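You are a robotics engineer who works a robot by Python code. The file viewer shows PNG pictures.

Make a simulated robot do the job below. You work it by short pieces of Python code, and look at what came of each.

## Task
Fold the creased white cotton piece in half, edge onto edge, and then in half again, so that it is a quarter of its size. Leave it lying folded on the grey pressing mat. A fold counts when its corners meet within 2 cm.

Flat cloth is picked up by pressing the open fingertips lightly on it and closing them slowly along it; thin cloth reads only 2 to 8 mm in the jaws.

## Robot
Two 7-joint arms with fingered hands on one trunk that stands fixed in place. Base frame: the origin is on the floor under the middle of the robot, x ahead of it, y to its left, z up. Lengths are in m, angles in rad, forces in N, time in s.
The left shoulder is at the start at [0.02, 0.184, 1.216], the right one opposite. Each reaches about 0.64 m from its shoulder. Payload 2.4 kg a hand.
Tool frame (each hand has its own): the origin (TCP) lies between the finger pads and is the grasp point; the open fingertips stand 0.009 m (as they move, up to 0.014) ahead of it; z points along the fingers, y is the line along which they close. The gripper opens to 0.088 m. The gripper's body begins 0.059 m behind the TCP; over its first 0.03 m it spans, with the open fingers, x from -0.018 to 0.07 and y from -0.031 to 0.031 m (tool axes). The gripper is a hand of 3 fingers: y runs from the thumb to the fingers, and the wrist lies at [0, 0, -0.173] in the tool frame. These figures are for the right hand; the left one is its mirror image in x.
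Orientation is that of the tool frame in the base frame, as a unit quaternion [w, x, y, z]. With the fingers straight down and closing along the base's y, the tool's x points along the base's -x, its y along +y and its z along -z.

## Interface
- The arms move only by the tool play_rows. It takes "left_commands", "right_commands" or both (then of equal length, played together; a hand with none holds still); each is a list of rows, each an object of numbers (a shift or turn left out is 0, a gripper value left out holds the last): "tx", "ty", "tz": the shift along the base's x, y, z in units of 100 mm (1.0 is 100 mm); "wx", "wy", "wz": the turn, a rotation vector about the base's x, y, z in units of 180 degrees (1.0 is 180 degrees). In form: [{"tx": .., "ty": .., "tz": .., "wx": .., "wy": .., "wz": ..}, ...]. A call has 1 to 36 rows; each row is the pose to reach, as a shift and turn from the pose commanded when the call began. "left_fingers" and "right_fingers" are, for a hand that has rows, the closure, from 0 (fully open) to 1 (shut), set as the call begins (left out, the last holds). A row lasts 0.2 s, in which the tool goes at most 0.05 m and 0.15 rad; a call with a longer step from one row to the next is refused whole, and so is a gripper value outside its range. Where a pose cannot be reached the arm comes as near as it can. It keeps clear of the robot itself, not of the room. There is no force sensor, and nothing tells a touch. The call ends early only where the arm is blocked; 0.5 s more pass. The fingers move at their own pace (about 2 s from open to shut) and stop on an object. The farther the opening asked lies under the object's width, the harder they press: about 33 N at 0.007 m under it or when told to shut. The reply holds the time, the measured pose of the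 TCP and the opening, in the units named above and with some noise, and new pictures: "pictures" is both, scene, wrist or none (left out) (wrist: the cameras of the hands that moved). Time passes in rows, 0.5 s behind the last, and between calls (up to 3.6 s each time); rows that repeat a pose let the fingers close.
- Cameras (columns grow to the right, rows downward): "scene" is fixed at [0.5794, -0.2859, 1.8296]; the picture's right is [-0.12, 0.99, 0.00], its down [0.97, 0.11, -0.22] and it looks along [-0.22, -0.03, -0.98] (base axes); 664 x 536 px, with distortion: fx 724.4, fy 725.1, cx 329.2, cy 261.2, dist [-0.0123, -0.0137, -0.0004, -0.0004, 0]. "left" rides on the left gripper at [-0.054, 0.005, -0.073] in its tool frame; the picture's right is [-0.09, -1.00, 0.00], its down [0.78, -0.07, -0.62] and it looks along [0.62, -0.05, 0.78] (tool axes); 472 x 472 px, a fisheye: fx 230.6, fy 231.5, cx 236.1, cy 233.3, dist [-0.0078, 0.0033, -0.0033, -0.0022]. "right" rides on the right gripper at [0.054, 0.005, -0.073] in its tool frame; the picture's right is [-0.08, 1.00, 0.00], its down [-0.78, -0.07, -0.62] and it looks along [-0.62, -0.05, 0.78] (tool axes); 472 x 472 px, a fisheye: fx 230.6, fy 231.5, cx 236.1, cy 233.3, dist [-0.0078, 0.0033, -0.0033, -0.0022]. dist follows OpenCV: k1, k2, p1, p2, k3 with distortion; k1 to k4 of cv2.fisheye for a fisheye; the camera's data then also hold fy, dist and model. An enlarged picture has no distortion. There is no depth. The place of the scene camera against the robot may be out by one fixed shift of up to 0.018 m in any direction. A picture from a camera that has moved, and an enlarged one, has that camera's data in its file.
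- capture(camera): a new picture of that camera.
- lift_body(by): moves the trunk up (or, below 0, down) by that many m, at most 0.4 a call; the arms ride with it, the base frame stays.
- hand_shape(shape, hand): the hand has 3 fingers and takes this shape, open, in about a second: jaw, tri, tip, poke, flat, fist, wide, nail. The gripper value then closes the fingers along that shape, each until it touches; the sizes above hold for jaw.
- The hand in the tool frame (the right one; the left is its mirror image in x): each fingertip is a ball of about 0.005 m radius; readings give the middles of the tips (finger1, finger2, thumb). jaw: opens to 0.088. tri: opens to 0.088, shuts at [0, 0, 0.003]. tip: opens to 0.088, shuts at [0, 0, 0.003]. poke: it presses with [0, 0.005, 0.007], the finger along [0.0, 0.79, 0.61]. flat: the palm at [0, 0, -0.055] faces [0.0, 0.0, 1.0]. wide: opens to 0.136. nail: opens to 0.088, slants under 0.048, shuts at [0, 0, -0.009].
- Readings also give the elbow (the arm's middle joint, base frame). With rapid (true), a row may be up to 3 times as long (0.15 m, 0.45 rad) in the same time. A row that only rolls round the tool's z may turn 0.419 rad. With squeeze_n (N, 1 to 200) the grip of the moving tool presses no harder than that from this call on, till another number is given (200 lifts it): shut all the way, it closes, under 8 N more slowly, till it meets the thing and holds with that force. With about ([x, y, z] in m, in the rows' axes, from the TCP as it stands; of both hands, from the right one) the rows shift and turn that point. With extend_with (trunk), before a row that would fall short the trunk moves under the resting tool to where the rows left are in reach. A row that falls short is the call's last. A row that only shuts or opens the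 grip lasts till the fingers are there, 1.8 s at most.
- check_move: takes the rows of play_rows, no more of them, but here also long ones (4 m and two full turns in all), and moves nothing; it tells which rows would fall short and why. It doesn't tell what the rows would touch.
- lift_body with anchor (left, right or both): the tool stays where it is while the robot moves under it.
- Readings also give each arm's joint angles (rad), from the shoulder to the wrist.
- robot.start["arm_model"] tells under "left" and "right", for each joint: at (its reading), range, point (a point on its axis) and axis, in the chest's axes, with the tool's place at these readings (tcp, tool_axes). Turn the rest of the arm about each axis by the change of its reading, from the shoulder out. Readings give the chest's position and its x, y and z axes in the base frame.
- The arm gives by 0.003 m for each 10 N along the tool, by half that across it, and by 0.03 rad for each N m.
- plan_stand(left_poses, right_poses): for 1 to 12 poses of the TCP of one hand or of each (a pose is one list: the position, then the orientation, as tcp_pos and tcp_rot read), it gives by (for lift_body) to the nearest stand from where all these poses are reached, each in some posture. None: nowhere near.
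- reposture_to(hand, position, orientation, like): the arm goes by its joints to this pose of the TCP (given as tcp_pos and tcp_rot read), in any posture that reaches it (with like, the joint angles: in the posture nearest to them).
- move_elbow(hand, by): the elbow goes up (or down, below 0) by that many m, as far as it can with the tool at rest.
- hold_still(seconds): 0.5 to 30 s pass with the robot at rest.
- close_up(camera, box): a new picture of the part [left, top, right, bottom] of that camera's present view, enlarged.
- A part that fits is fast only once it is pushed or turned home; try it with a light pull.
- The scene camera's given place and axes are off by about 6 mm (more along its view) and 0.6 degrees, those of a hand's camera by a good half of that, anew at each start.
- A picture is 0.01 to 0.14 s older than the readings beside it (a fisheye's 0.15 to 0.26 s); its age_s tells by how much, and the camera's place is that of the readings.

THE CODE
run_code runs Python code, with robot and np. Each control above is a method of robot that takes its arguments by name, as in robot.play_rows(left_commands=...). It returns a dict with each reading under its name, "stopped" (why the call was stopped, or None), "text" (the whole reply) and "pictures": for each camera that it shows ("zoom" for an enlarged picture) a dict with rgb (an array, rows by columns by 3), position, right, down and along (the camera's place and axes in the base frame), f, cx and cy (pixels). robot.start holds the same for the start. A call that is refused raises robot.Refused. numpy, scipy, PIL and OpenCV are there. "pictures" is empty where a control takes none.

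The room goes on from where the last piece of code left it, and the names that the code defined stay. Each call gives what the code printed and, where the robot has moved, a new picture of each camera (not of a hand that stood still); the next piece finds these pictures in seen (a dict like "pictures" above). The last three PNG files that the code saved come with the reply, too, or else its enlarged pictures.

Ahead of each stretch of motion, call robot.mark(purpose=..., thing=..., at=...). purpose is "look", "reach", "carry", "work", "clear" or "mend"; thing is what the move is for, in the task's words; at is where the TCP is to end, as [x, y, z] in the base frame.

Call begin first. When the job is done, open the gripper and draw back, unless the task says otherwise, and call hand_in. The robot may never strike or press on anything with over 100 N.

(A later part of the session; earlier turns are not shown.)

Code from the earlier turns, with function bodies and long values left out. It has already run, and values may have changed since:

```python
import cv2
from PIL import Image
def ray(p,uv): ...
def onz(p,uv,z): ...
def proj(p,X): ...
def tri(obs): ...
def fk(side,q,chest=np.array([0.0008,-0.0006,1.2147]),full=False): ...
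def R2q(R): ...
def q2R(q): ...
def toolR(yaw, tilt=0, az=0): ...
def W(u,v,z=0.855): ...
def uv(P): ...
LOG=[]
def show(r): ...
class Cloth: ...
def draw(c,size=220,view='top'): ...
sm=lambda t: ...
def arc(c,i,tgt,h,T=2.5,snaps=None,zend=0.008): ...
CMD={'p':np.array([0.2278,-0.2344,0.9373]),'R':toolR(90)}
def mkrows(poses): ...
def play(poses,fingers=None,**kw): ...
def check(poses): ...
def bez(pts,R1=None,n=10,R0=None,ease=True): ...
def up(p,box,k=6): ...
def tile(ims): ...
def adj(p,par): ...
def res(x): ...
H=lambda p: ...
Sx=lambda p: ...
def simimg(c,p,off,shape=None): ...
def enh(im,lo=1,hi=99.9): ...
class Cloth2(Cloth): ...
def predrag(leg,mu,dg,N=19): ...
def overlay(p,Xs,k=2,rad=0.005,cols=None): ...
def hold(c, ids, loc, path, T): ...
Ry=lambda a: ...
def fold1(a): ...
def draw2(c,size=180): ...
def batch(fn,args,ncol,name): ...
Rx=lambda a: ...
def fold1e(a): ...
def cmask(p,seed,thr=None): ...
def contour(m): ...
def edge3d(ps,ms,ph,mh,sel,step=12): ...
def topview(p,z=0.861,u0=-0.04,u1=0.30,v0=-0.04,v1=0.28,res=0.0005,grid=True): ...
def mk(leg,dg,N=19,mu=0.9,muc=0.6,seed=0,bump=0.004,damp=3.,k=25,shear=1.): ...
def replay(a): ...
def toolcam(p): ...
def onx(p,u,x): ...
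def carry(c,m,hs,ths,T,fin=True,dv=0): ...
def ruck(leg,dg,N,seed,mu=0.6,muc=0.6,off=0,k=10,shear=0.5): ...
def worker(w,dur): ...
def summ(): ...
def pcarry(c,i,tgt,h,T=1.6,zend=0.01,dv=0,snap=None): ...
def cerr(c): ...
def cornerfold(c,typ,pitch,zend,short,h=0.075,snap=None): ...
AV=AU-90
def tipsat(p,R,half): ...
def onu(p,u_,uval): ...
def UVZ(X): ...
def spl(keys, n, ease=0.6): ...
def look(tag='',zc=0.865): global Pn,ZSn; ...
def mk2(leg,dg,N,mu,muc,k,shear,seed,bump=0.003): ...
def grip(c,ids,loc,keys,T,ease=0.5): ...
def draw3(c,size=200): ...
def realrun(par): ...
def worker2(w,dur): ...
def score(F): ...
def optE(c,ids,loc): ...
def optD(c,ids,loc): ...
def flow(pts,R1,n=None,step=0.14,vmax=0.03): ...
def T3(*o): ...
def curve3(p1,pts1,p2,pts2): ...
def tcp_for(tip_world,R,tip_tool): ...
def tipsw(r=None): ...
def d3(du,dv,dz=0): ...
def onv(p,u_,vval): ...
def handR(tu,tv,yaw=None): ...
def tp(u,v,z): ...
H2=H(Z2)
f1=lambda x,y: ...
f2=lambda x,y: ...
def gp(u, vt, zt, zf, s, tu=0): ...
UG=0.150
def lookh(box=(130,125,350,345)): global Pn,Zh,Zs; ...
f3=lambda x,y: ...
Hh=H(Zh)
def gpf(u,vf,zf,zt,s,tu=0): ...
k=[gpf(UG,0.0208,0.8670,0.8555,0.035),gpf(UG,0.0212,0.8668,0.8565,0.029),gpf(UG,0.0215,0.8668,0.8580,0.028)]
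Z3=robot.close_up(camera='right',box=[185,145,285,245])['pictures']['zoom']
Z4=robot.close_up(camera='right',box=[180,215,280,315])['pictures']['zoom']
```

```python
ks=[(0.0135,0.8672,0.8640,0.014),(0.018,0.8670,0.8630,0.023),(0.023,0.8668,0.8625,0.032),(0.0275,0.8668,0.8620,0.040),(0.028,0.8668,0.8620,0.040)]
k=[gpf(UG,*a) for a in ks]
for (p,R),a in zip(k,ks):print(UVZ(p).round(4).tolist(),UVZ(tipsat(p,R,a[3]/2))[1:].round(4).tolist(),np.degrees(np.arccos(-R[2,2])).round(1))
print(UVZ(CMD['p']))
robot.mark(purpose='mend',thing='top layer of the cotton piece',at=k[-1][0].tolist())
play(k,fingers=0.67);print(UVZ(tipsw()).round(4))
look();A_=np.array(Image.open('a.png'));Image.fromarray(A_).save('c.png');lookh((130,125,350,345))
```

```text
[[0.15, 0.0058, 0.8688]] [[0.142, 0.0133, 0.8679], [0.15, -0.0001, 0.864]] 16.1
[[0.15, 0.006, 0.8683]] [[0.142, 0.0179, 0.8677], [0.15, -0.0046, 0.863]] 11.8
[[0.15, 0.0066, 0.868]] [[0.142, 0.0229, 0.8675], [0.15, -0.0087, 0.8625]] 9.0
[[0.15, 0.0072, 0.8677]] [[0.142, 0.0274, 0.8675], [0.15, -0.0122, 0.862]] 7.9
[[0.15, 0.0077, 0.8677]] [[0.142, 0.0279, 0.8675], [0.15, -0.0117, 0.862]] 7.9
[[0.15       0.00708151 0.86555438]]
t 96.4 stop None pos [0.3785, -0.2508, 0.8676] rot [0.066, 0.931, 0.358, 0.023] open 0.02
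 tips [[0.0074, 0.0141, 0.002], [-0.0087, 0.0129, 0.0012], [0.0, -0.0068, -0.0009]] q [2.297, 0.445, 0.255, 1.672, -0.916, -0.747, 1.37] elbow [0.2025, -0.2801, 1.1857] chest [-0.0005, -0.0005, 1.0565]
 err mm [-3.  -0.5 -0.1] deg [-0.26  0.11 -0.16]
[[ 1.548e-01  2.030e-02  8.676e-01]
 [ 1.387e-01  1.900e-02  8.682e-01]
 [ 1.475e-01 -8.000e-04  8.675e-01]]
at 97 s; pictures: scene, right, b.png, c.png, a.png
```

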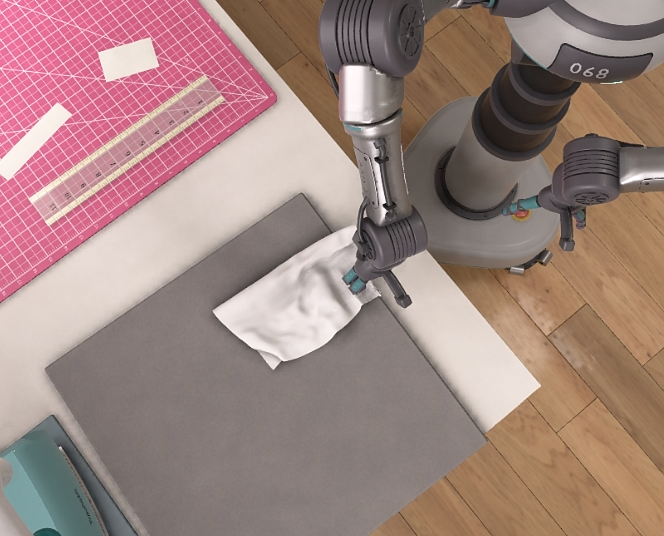

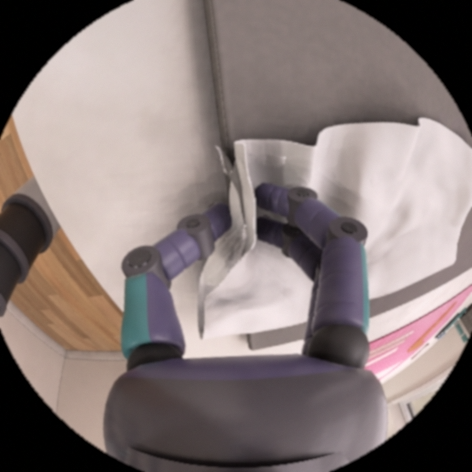

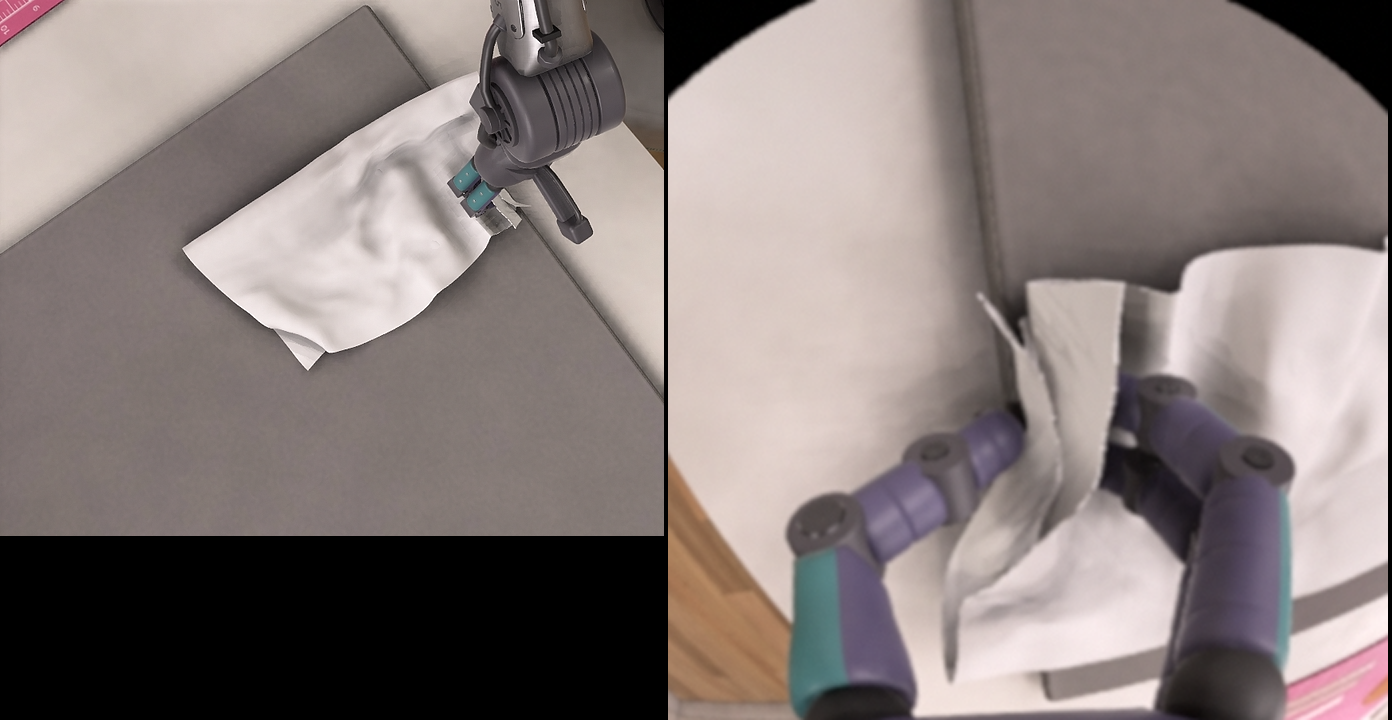

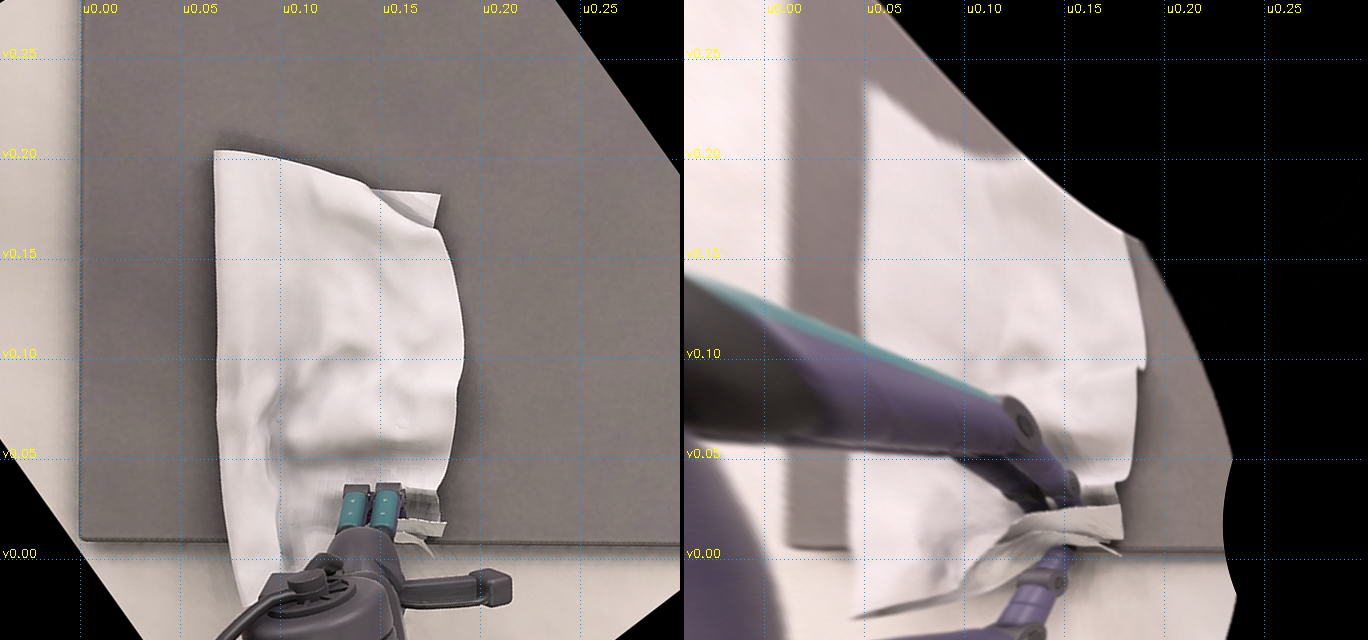

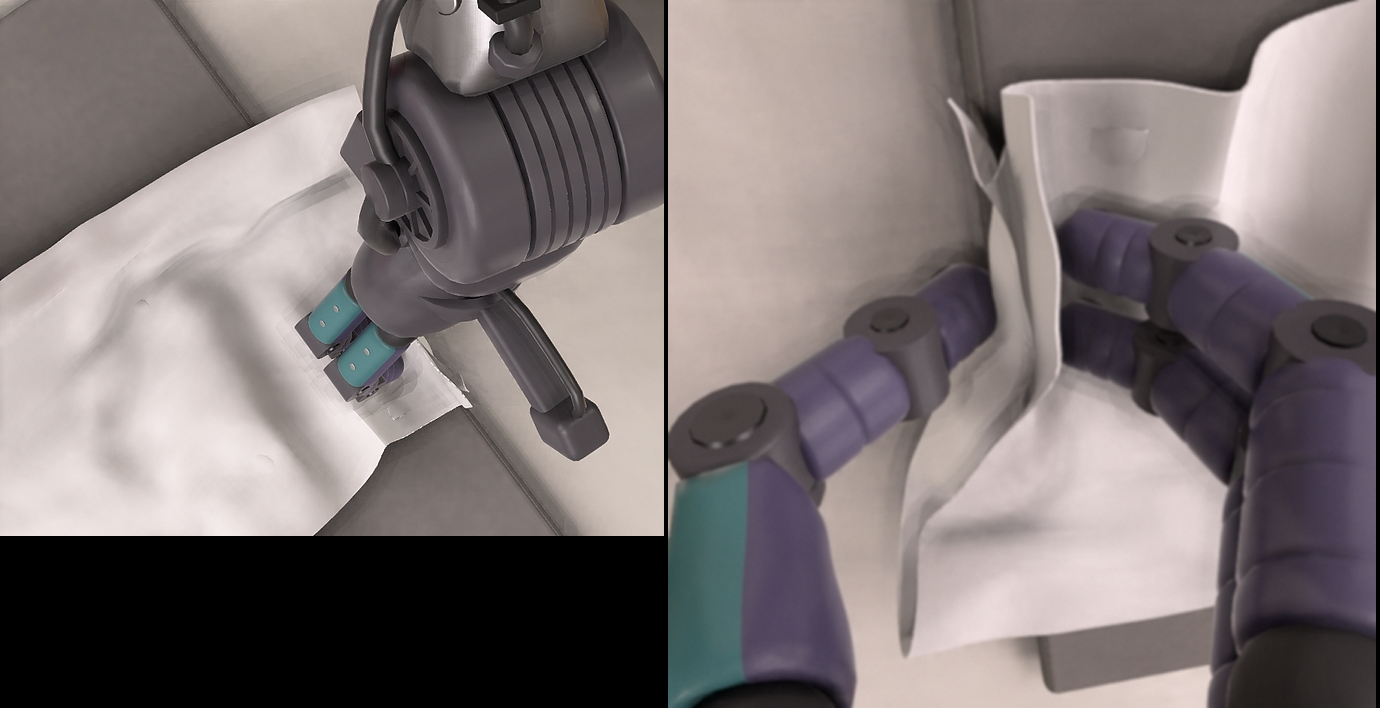

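```python
r=robot.capture(camera='right');print({k:v for k,v in r.items() if k.startswith('right') or k=='time_s'})
print(list(r.keys()))
Z3=robot.close_up(camera='right',box=[185,135,295,245])['pictures']['zoom']
Z4=robot.close_up(camera='right',box=[180,215,290,325])['pictures']['zoom']
Image.fromarray(tile([cv2.resize(Z3['rgb'],None,fx=1.5,fy=1.5,interpolation=cv2.INTER_CUBIC),cv2.resize(Z4['rgb'],None,fx=1.5,fy=1.5,interpolation=cv2.INTER_CUBIC)])).save('c.png')
Z5=robot.close_up(camera='scene',box=[350,265,395,310])['pictures']['zoom']
Z6=robot.close_up(camera='scene',box=[245,330,305,380])['pictures']['zoom']
Image.fromarray(tile([Z5['rgb'],Z6['rgb']])).save('b.png')
Image.fromarray(up(r['pictures']['right'],(130,110,350,350),3)).save('a.png')
```

```text
{}
['stopped', 'text', 'taken', 'pictures']
at 97 s; pictures: c.png, b.png, a.png
```

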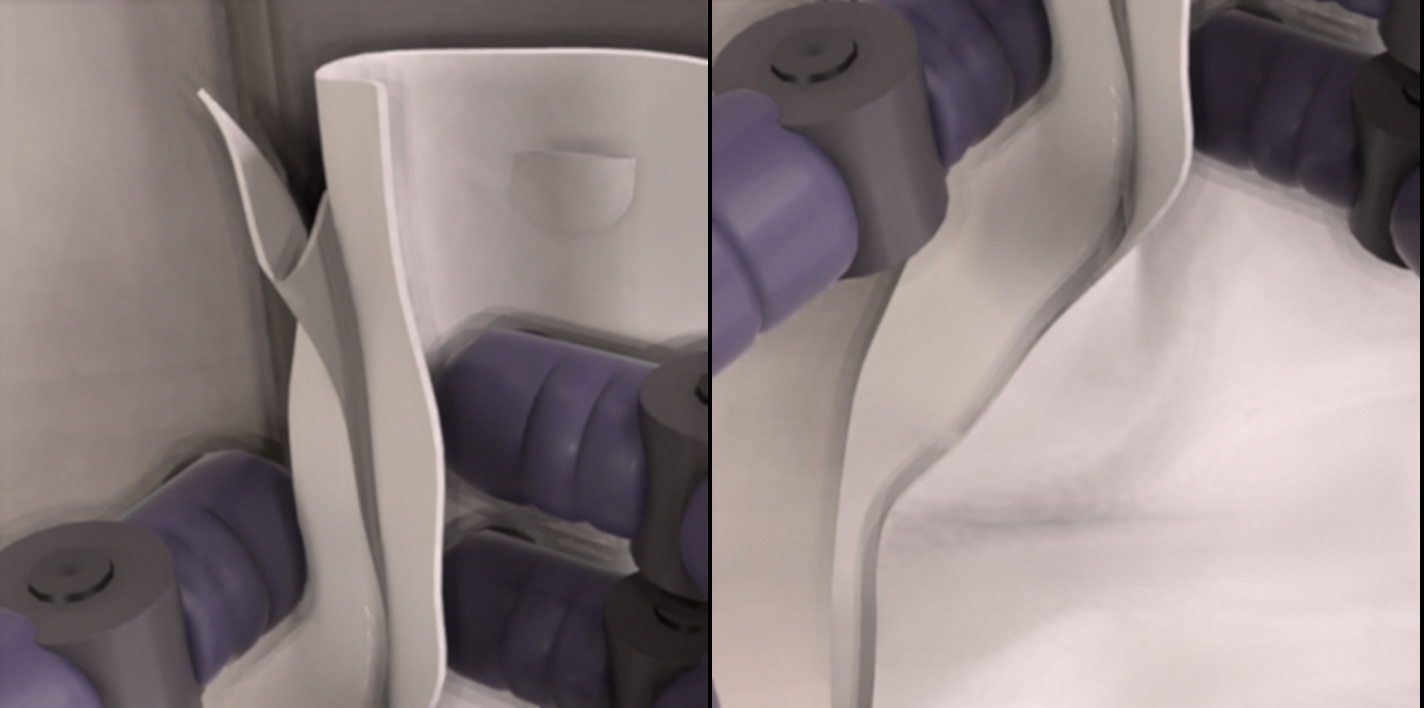

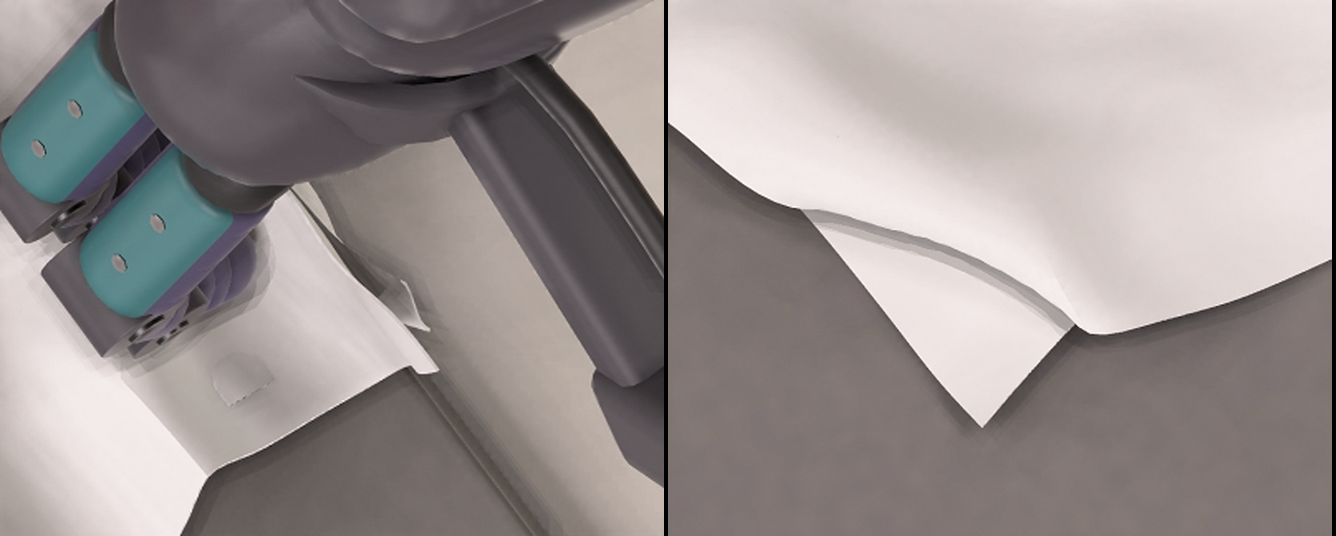

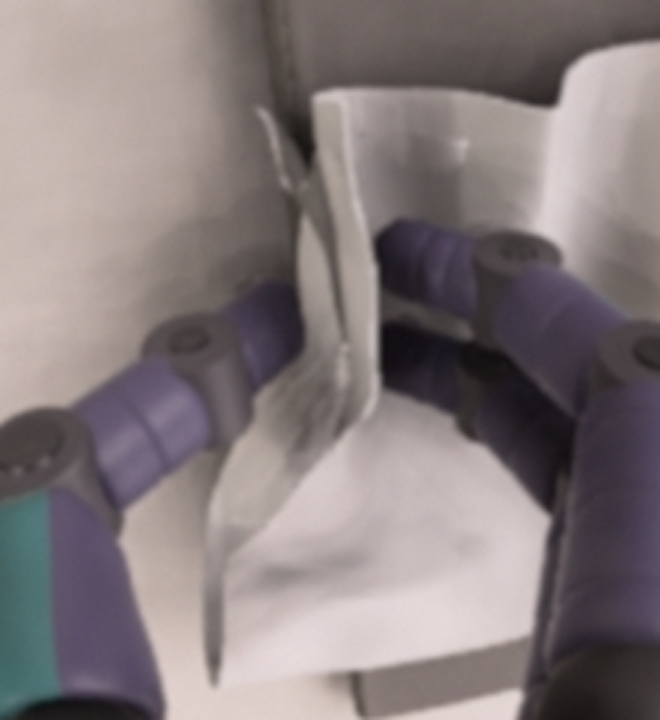

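```python
p0=CMD['p'];R=CMD['R']
k=[(p0+d3(0,-0.002,0.001),R),(p0+d3(0,-0.005,0.003),R),(p0+d3(0,-0.007,0.006),R),(p0+d3(0,-0.007,0.013),R),(p0+d3(0,-0.005,0.024),R)]
robot.mark(purpose='mend',thing='top layer of the cotton piece',at=k[-1][0].tolist())
play(k,fingers=0.52);print(UVZ(tipsw()).round(4))
look();Image.open('a.png').save('c.png');lookh((130,125,350,345))
```

```text
t 98.6 stop None pos [0.3757, -0.2459, 0.8915] rot [0.066, 0.931, 0.358, 0.023] open 0.0427
 tips [[0.0083, 0.0276, 0.0034], [-0.0082, 0.0274, 0.003], [0.0002, -0.0265, 0.0033]] q [2.368, 0.468, 0.283, 1.702, -0.92, -0.82, 1.377] elbow [0.1897, -0.2854, 1.1953] chest [-0.0005, -0.0003, 1.0564]
 err mm [-2.4  0.7 -0.2] deg [-0.26  0.11 -0.16]
[[ 0.1569  0.0284  0.8919]
 [ 0.1404  0.0281  0.8924]
 [ 0.1489 -0.0253  0.8845]]
at 99 s; pictures: scene, right, b.png, c.png, a.png
```

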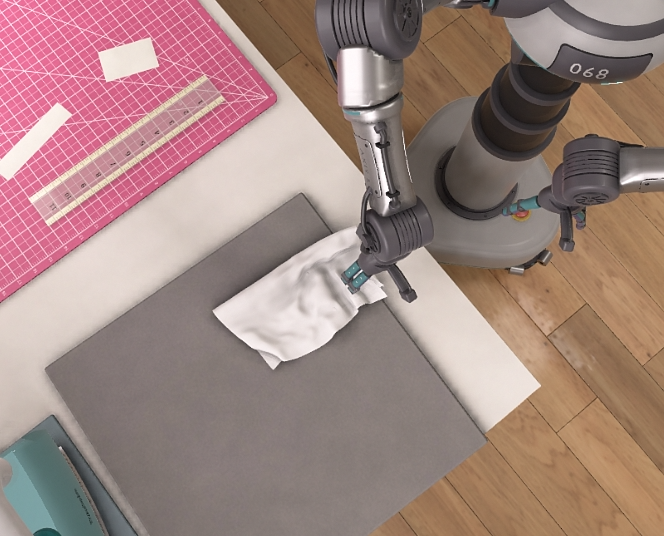

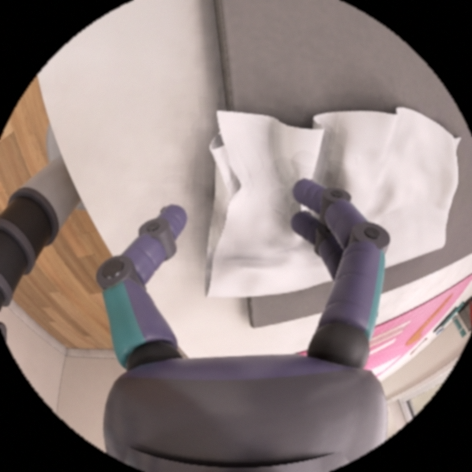

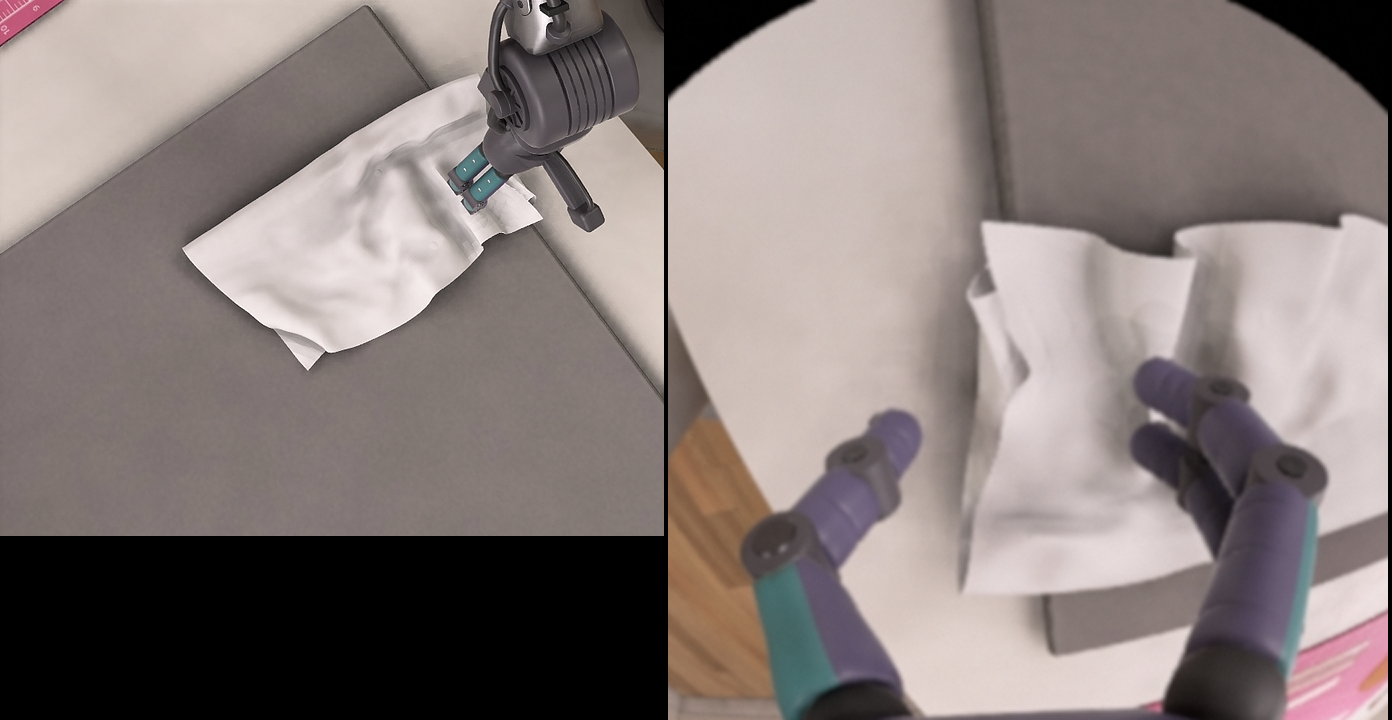

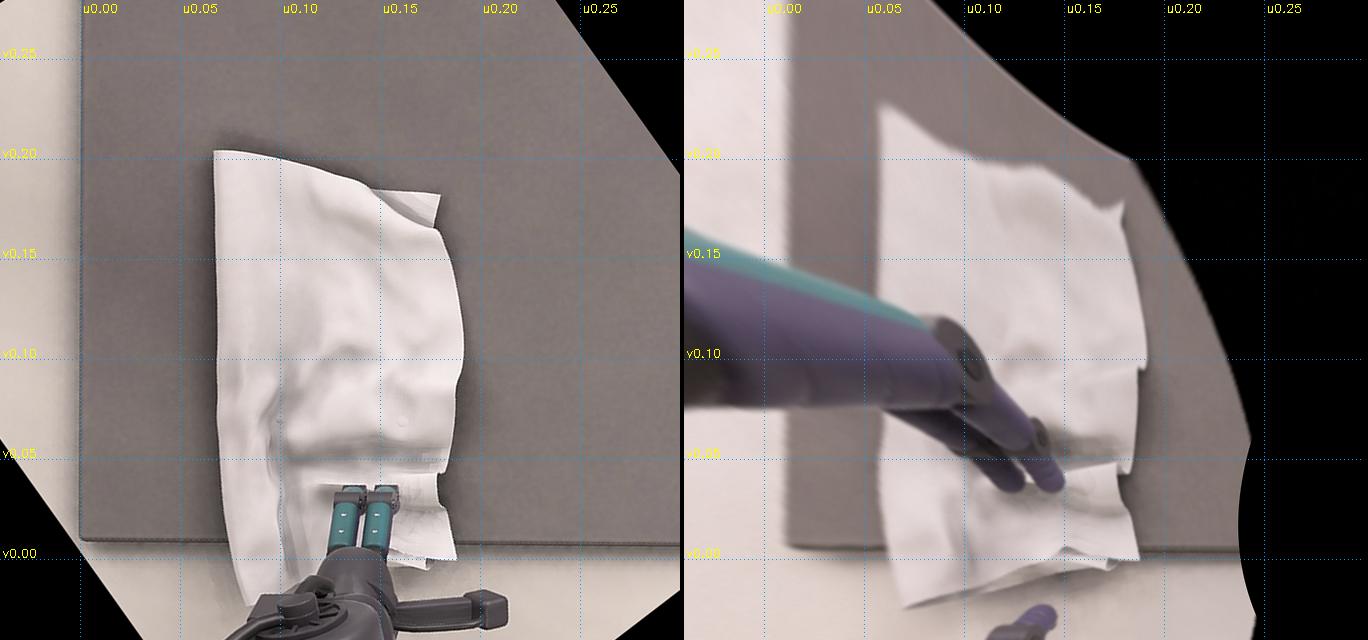

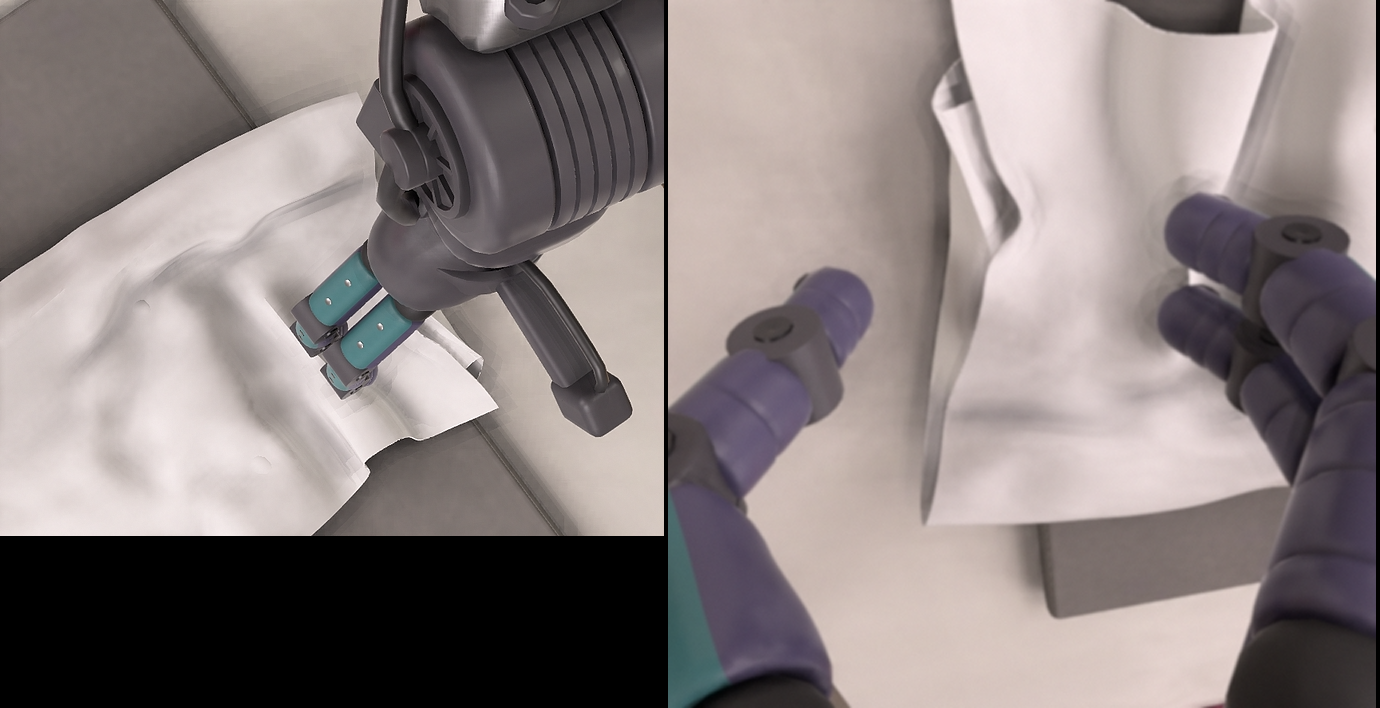

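```python
Z3=robot.close_up(camera='right',box=[190,100,280,190])['pictures']['zoom']
Z4=robot.close_up(camera='right',box=[260,90,360,190])['pictures']['zoom']
Image.fromarray(tile([cv2.resize(Z3['rgb'],None,fx=1.5,fy=1.5,interpolation=cv2.INTER_CUBIC),cv2.resize(Z4['rgb'],None,fx=1.5,fy=1.5,interpolation=cv2.INTER_CUBIC)])).save('c.png')
Z5=robot.close_up(camera='scene',box=[345,270,400,320])['pictures']['zoom']
Z6=robot.close_up(camera='right',box=[372,90,472,190])['pictures']['zoom']
Image.fromarray(tile([Z5['rgb'],Z6['rgb']])).save('b.png')
```

```text
at 99 s; pictures: c.png, b.png
```

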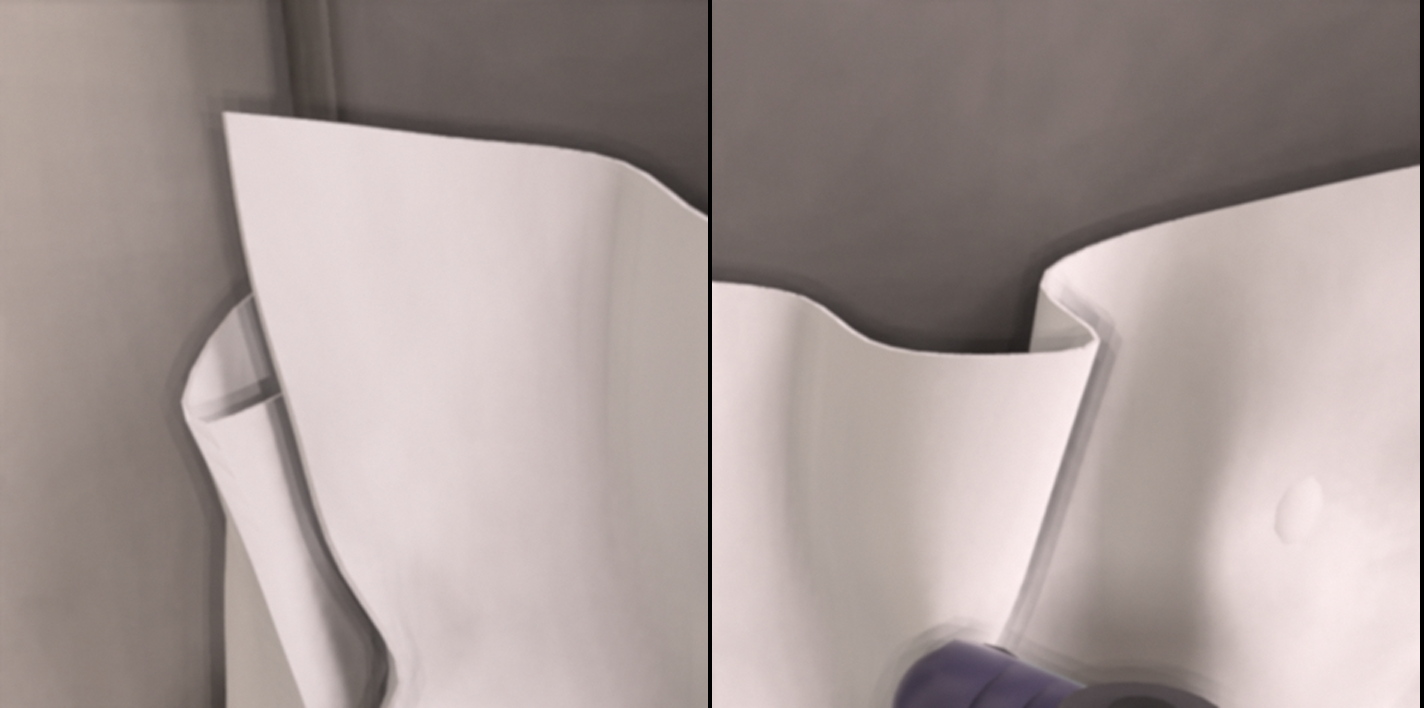

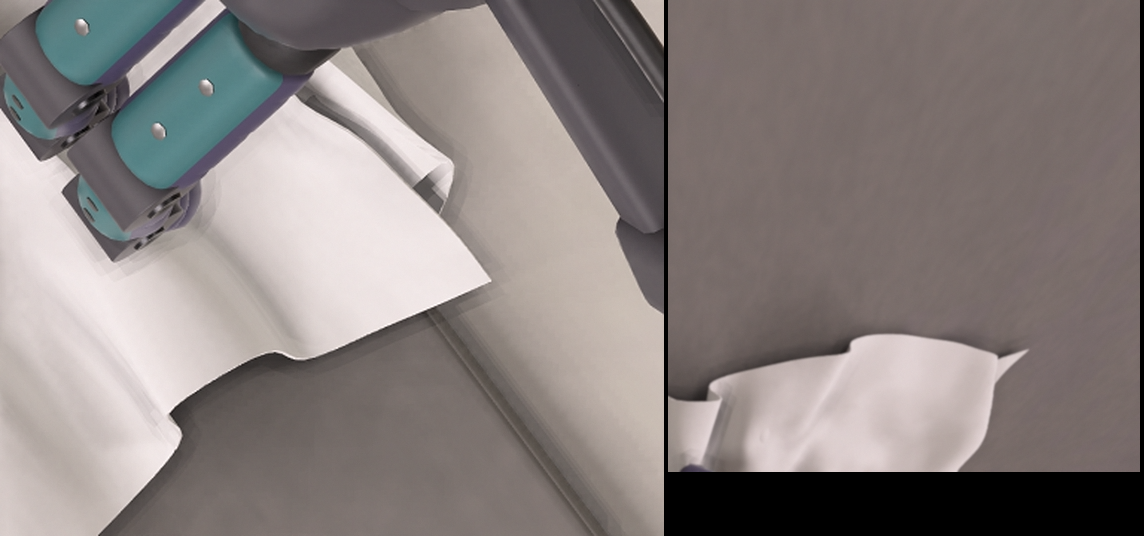

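```python
tt=np.array([0.0002,-0.0267,0.0034])
R1=handR(13,27,AV)
tgt=W(0.169,0.157,0.880)
p1=tcp_for(tgt,R1,tt)
poses=bez([CMD['p'],CMD['p']+np.array([0,0,0.04]),p1+np.array([0,0,0.035]),p1],R1,n=9)
print(UVZ(np.array([p+R@tt for p,R in poses])).round(4))
check(poses+[(tcp_for(W(0.167,0.176,0.866),R1,tt),R1)])
robot.mark(purpose='mend',thing='far top corner of the cotton piece',at=poses[-1][0].tolist())
play(poses);print(UVZ(tipsw()).round(4))
look();Image.open('a.png').save('c.png')
Z3=robot.close_up(camera='right',box=[120,130,250,260])['pictures']['zoom']
Z5=robot.close_up(camera='scene',box=[325,215,405,315])['pictures']['zoom']
Image.fromarray(tile([Z5['rgb'],cv2.resize(Z3['rgb'],None,fx=1.5,fy=1.5,interpolation=cv2.INTER_CUBIC)])).save('a.png')
```

```text
[[ 0.1505 -0.0205  0.8921]
 [ 0.1516 -0.0086  0.9004]
 [ 0.154   0.0148  0.907 ]
 [ 0.1574  0.048   0.9102]
 [ 0.1613  0.085   0.9093]
 [ 0.1648  0.1183  0.9043]
 [ 0.1673  0.142   0.8965]
 [ 0.1686  0.154   0.8876]
 [ 0.169   0.157   0.88  ]]
every row is in reach
right fingertips at the last pose, as now bent (base frame): [[0.542, -0.393, 0.892], [0.532, -0.405, 0.889], [0.505, -0.363, 0.866]]
t 100.8 stop None pos [0.5072, -0.3642, 0.8933] rot [0.177, 0.892, 0.373, 0.186] open 0.0427
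 tips [[0.0083, 0.0276, 0.0034], [-0.0076, 0.0258, 0.0025], [0.0002, -0.0265, 0.0033]] q [1.984, 0.571, 0.394, 0.939, -0.899, -0.658, 0.874] elbow [0.2201, -0.3054, 1.117] chest [-0.0004, -0.0004, 1.0563]
 err mm [-2.9  1.1 -1.7] deg [-0.04  0.02  0.04]
[[0.1755 0.2017 0.9045]
 [0.1598 0.2014 0.9013]
 [0.1675 0.1543 0.8784]]
at 101 s; pictures: scene, right, b.png, c.png, a.png
```

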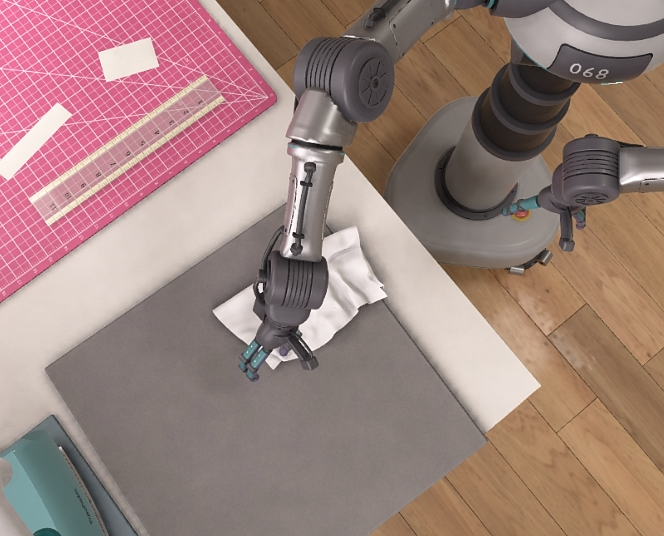

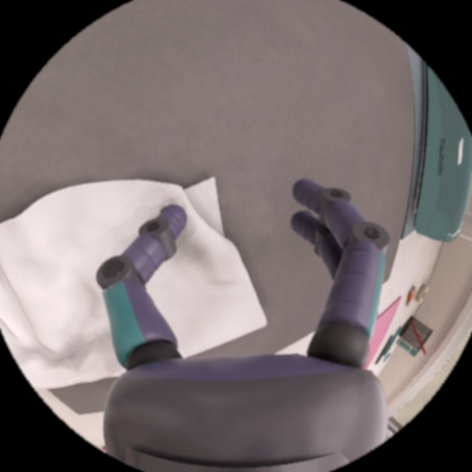

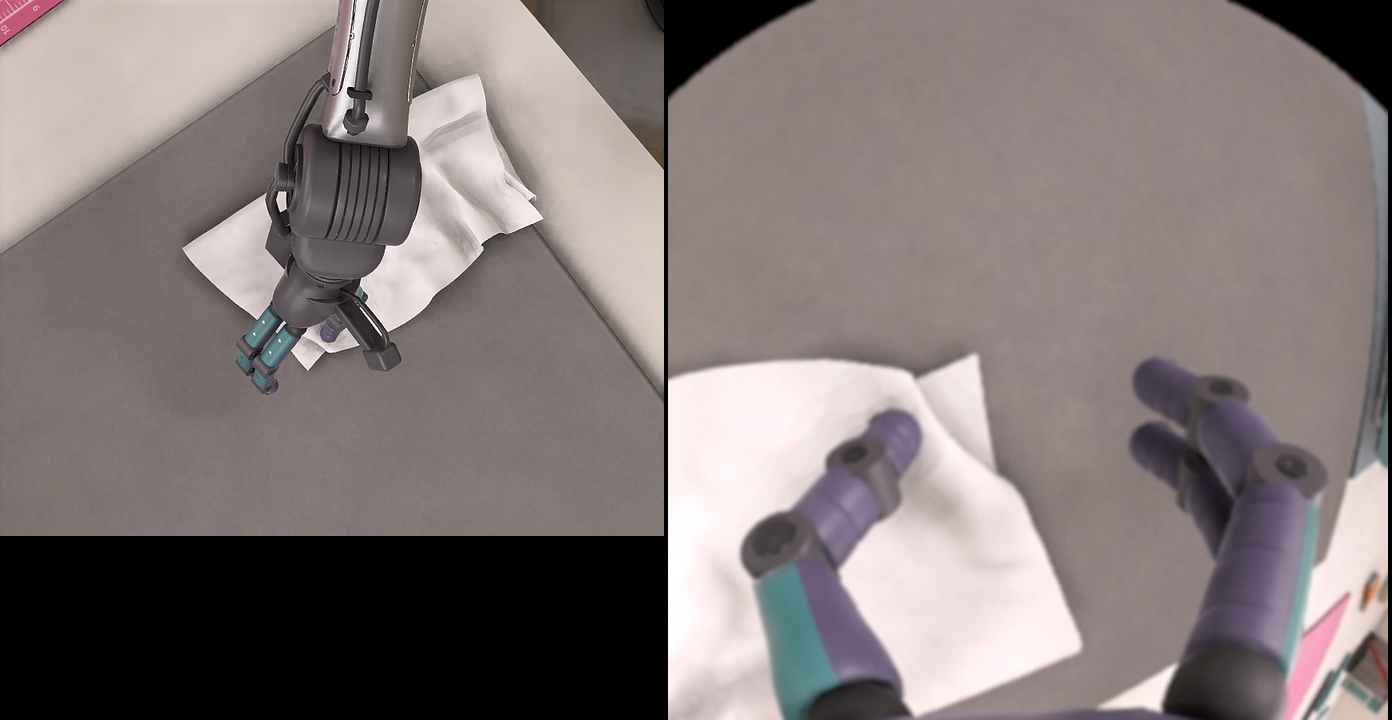

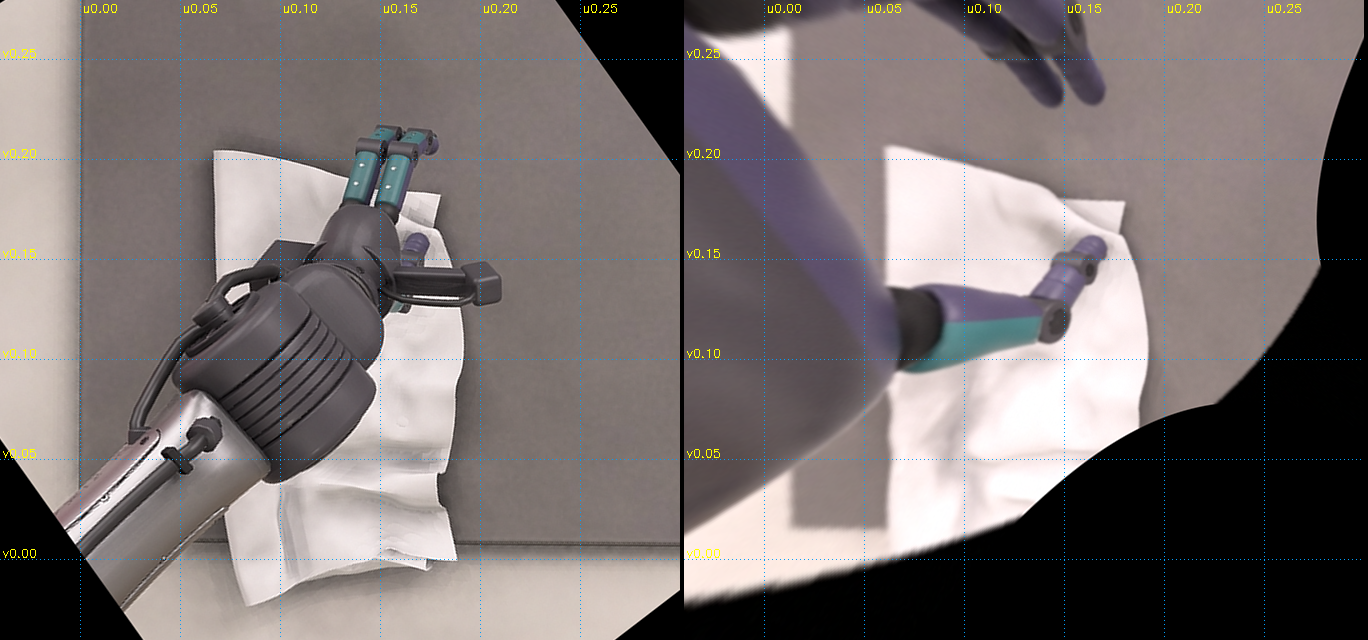

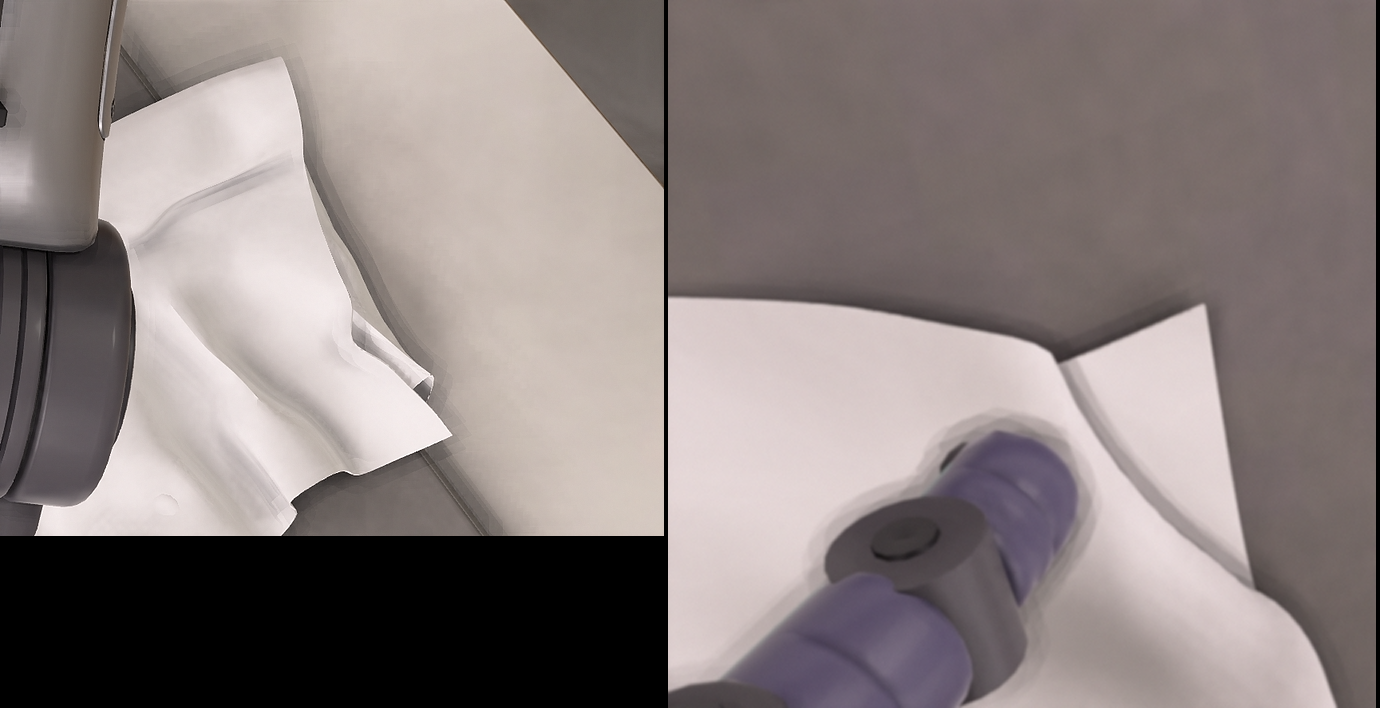

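```python
Z3=robot.close_up(camera='right',box=[160,165,240,245])['pictures']['zoom']
Z5=robot.close_up(camera='scene',box=[255,335,305,375])['pictures']['zoom']
def st2(im,lo=2,hi=99.5):
    g=im.astype(float).mean(2);m=g>g.max()*0.72;a,b=np.percentile(g[m],[lo,hi]);return np.repeat(np.clip((g-a)/(b-a)*200+55,0,255)[...,None],3,2).astype(np.uint8)
Image.fromarray(tile([Z5['rgb'],cv2.resize(Z3['rgb'],None,fx=1.5,fy=1.5,interpolation=cv2.INTER_CUBIC)])).save('a.png')
Image.fromarray(tile([st2(Z5['rgb']),cv2.resize(st2(Z3['rgb']),None,fx=1.5,fy=1.5,interpolation=cv2.INTER_CUBIC)])).save('b.png')
```

```text
at 101 s; pictures: a.png, b.png
```

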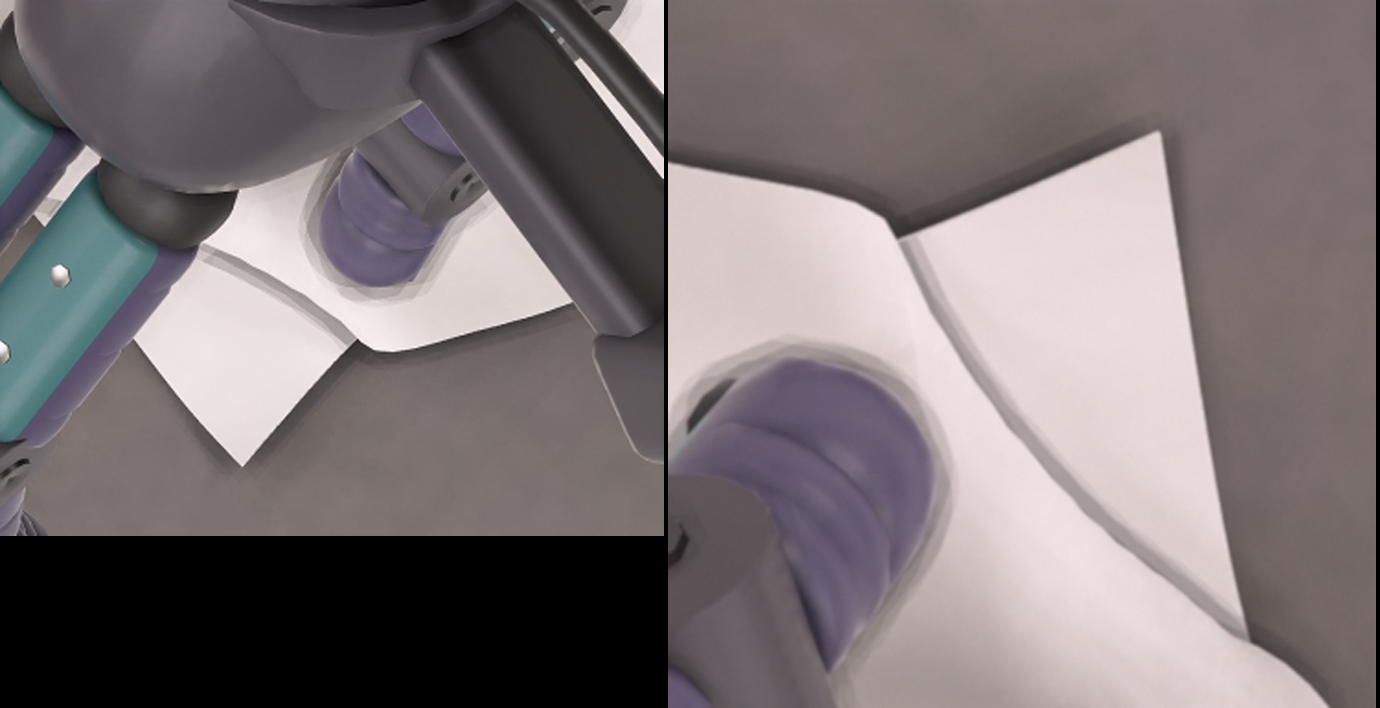

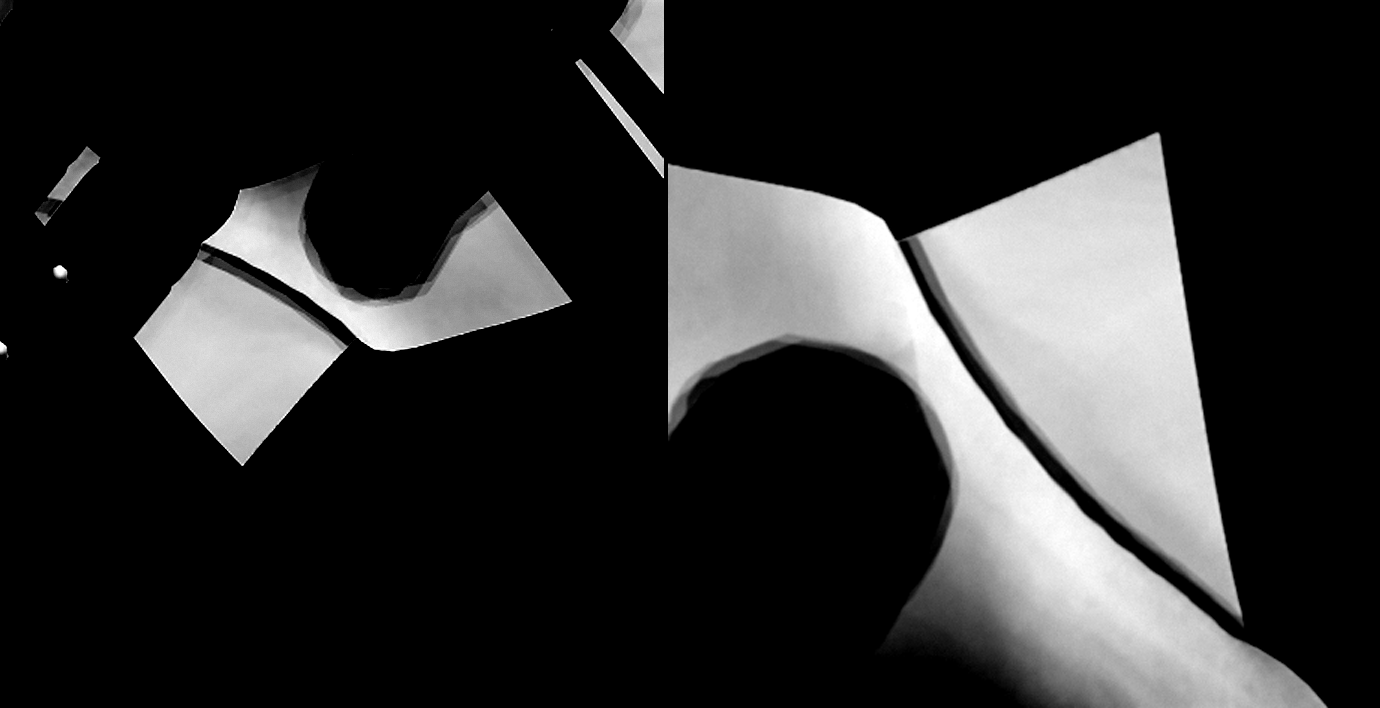

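```python
R=CMD['R']
poses=[tp(0.1715,0.161,0.874),tp(0.1725,0.1615,0.868),tp(0.1725,0.1625,0.8662),tp(0.172,0.167,0.8662),tp(0.1715,0.172,0.8662),tp(0.171,0.177,0.8662),tp(0.171,0.180,0.8662)]
robot.mark(purpose='mend',thing='far top corner of the cotton piece',at=poses[-1][0].tolist())
play(poses);print(UVZ(tipsw()).round(4))
look();Image.open('a.png').save('c.png')
Z3=robot.close_up(camera='right',box=[130,150,240,260])['pictures']['zoom']
Z5=robot.close_up(camera='scene',box=[325,215,405,315])['pictures']['zoom']
Image.fromarray(tile([Z5['rgb'],cv2.resize(Z3['rgb'],None,fx=1.5,fy=1.5,interpolation=cv2.INTER_CUBIC)])).save('a.png')
```

```text
t 102.6 stop None pos [0.5249, -0.3793, 0.8846] rot [0.175, 0.892, 0.373, 0.185] open 0.0427
 tips [[0.0083, 0.0276, 0.0034], [-0.0076, 0.0258, 0.0025], [0.0, -0.0285, 0.003]] q [1.766, 0.524, 0.545, 0.564, -0.782, -0.784, 0.649] elbow [0.2338, -0.2902, 1.077] chest [-0.0003, 0.0014, 1.056]
 err mm [-2.2  1.7  3.4] deg [0.12 0.21 0.06]
[[0.1785 0.2249 0.8957]
 [0.1628 0.2245 0.8925]
 [0.1702 0.1754 0.8692]]
at 103 s; pictures: scene, right, b.png, c.png, a.png
```

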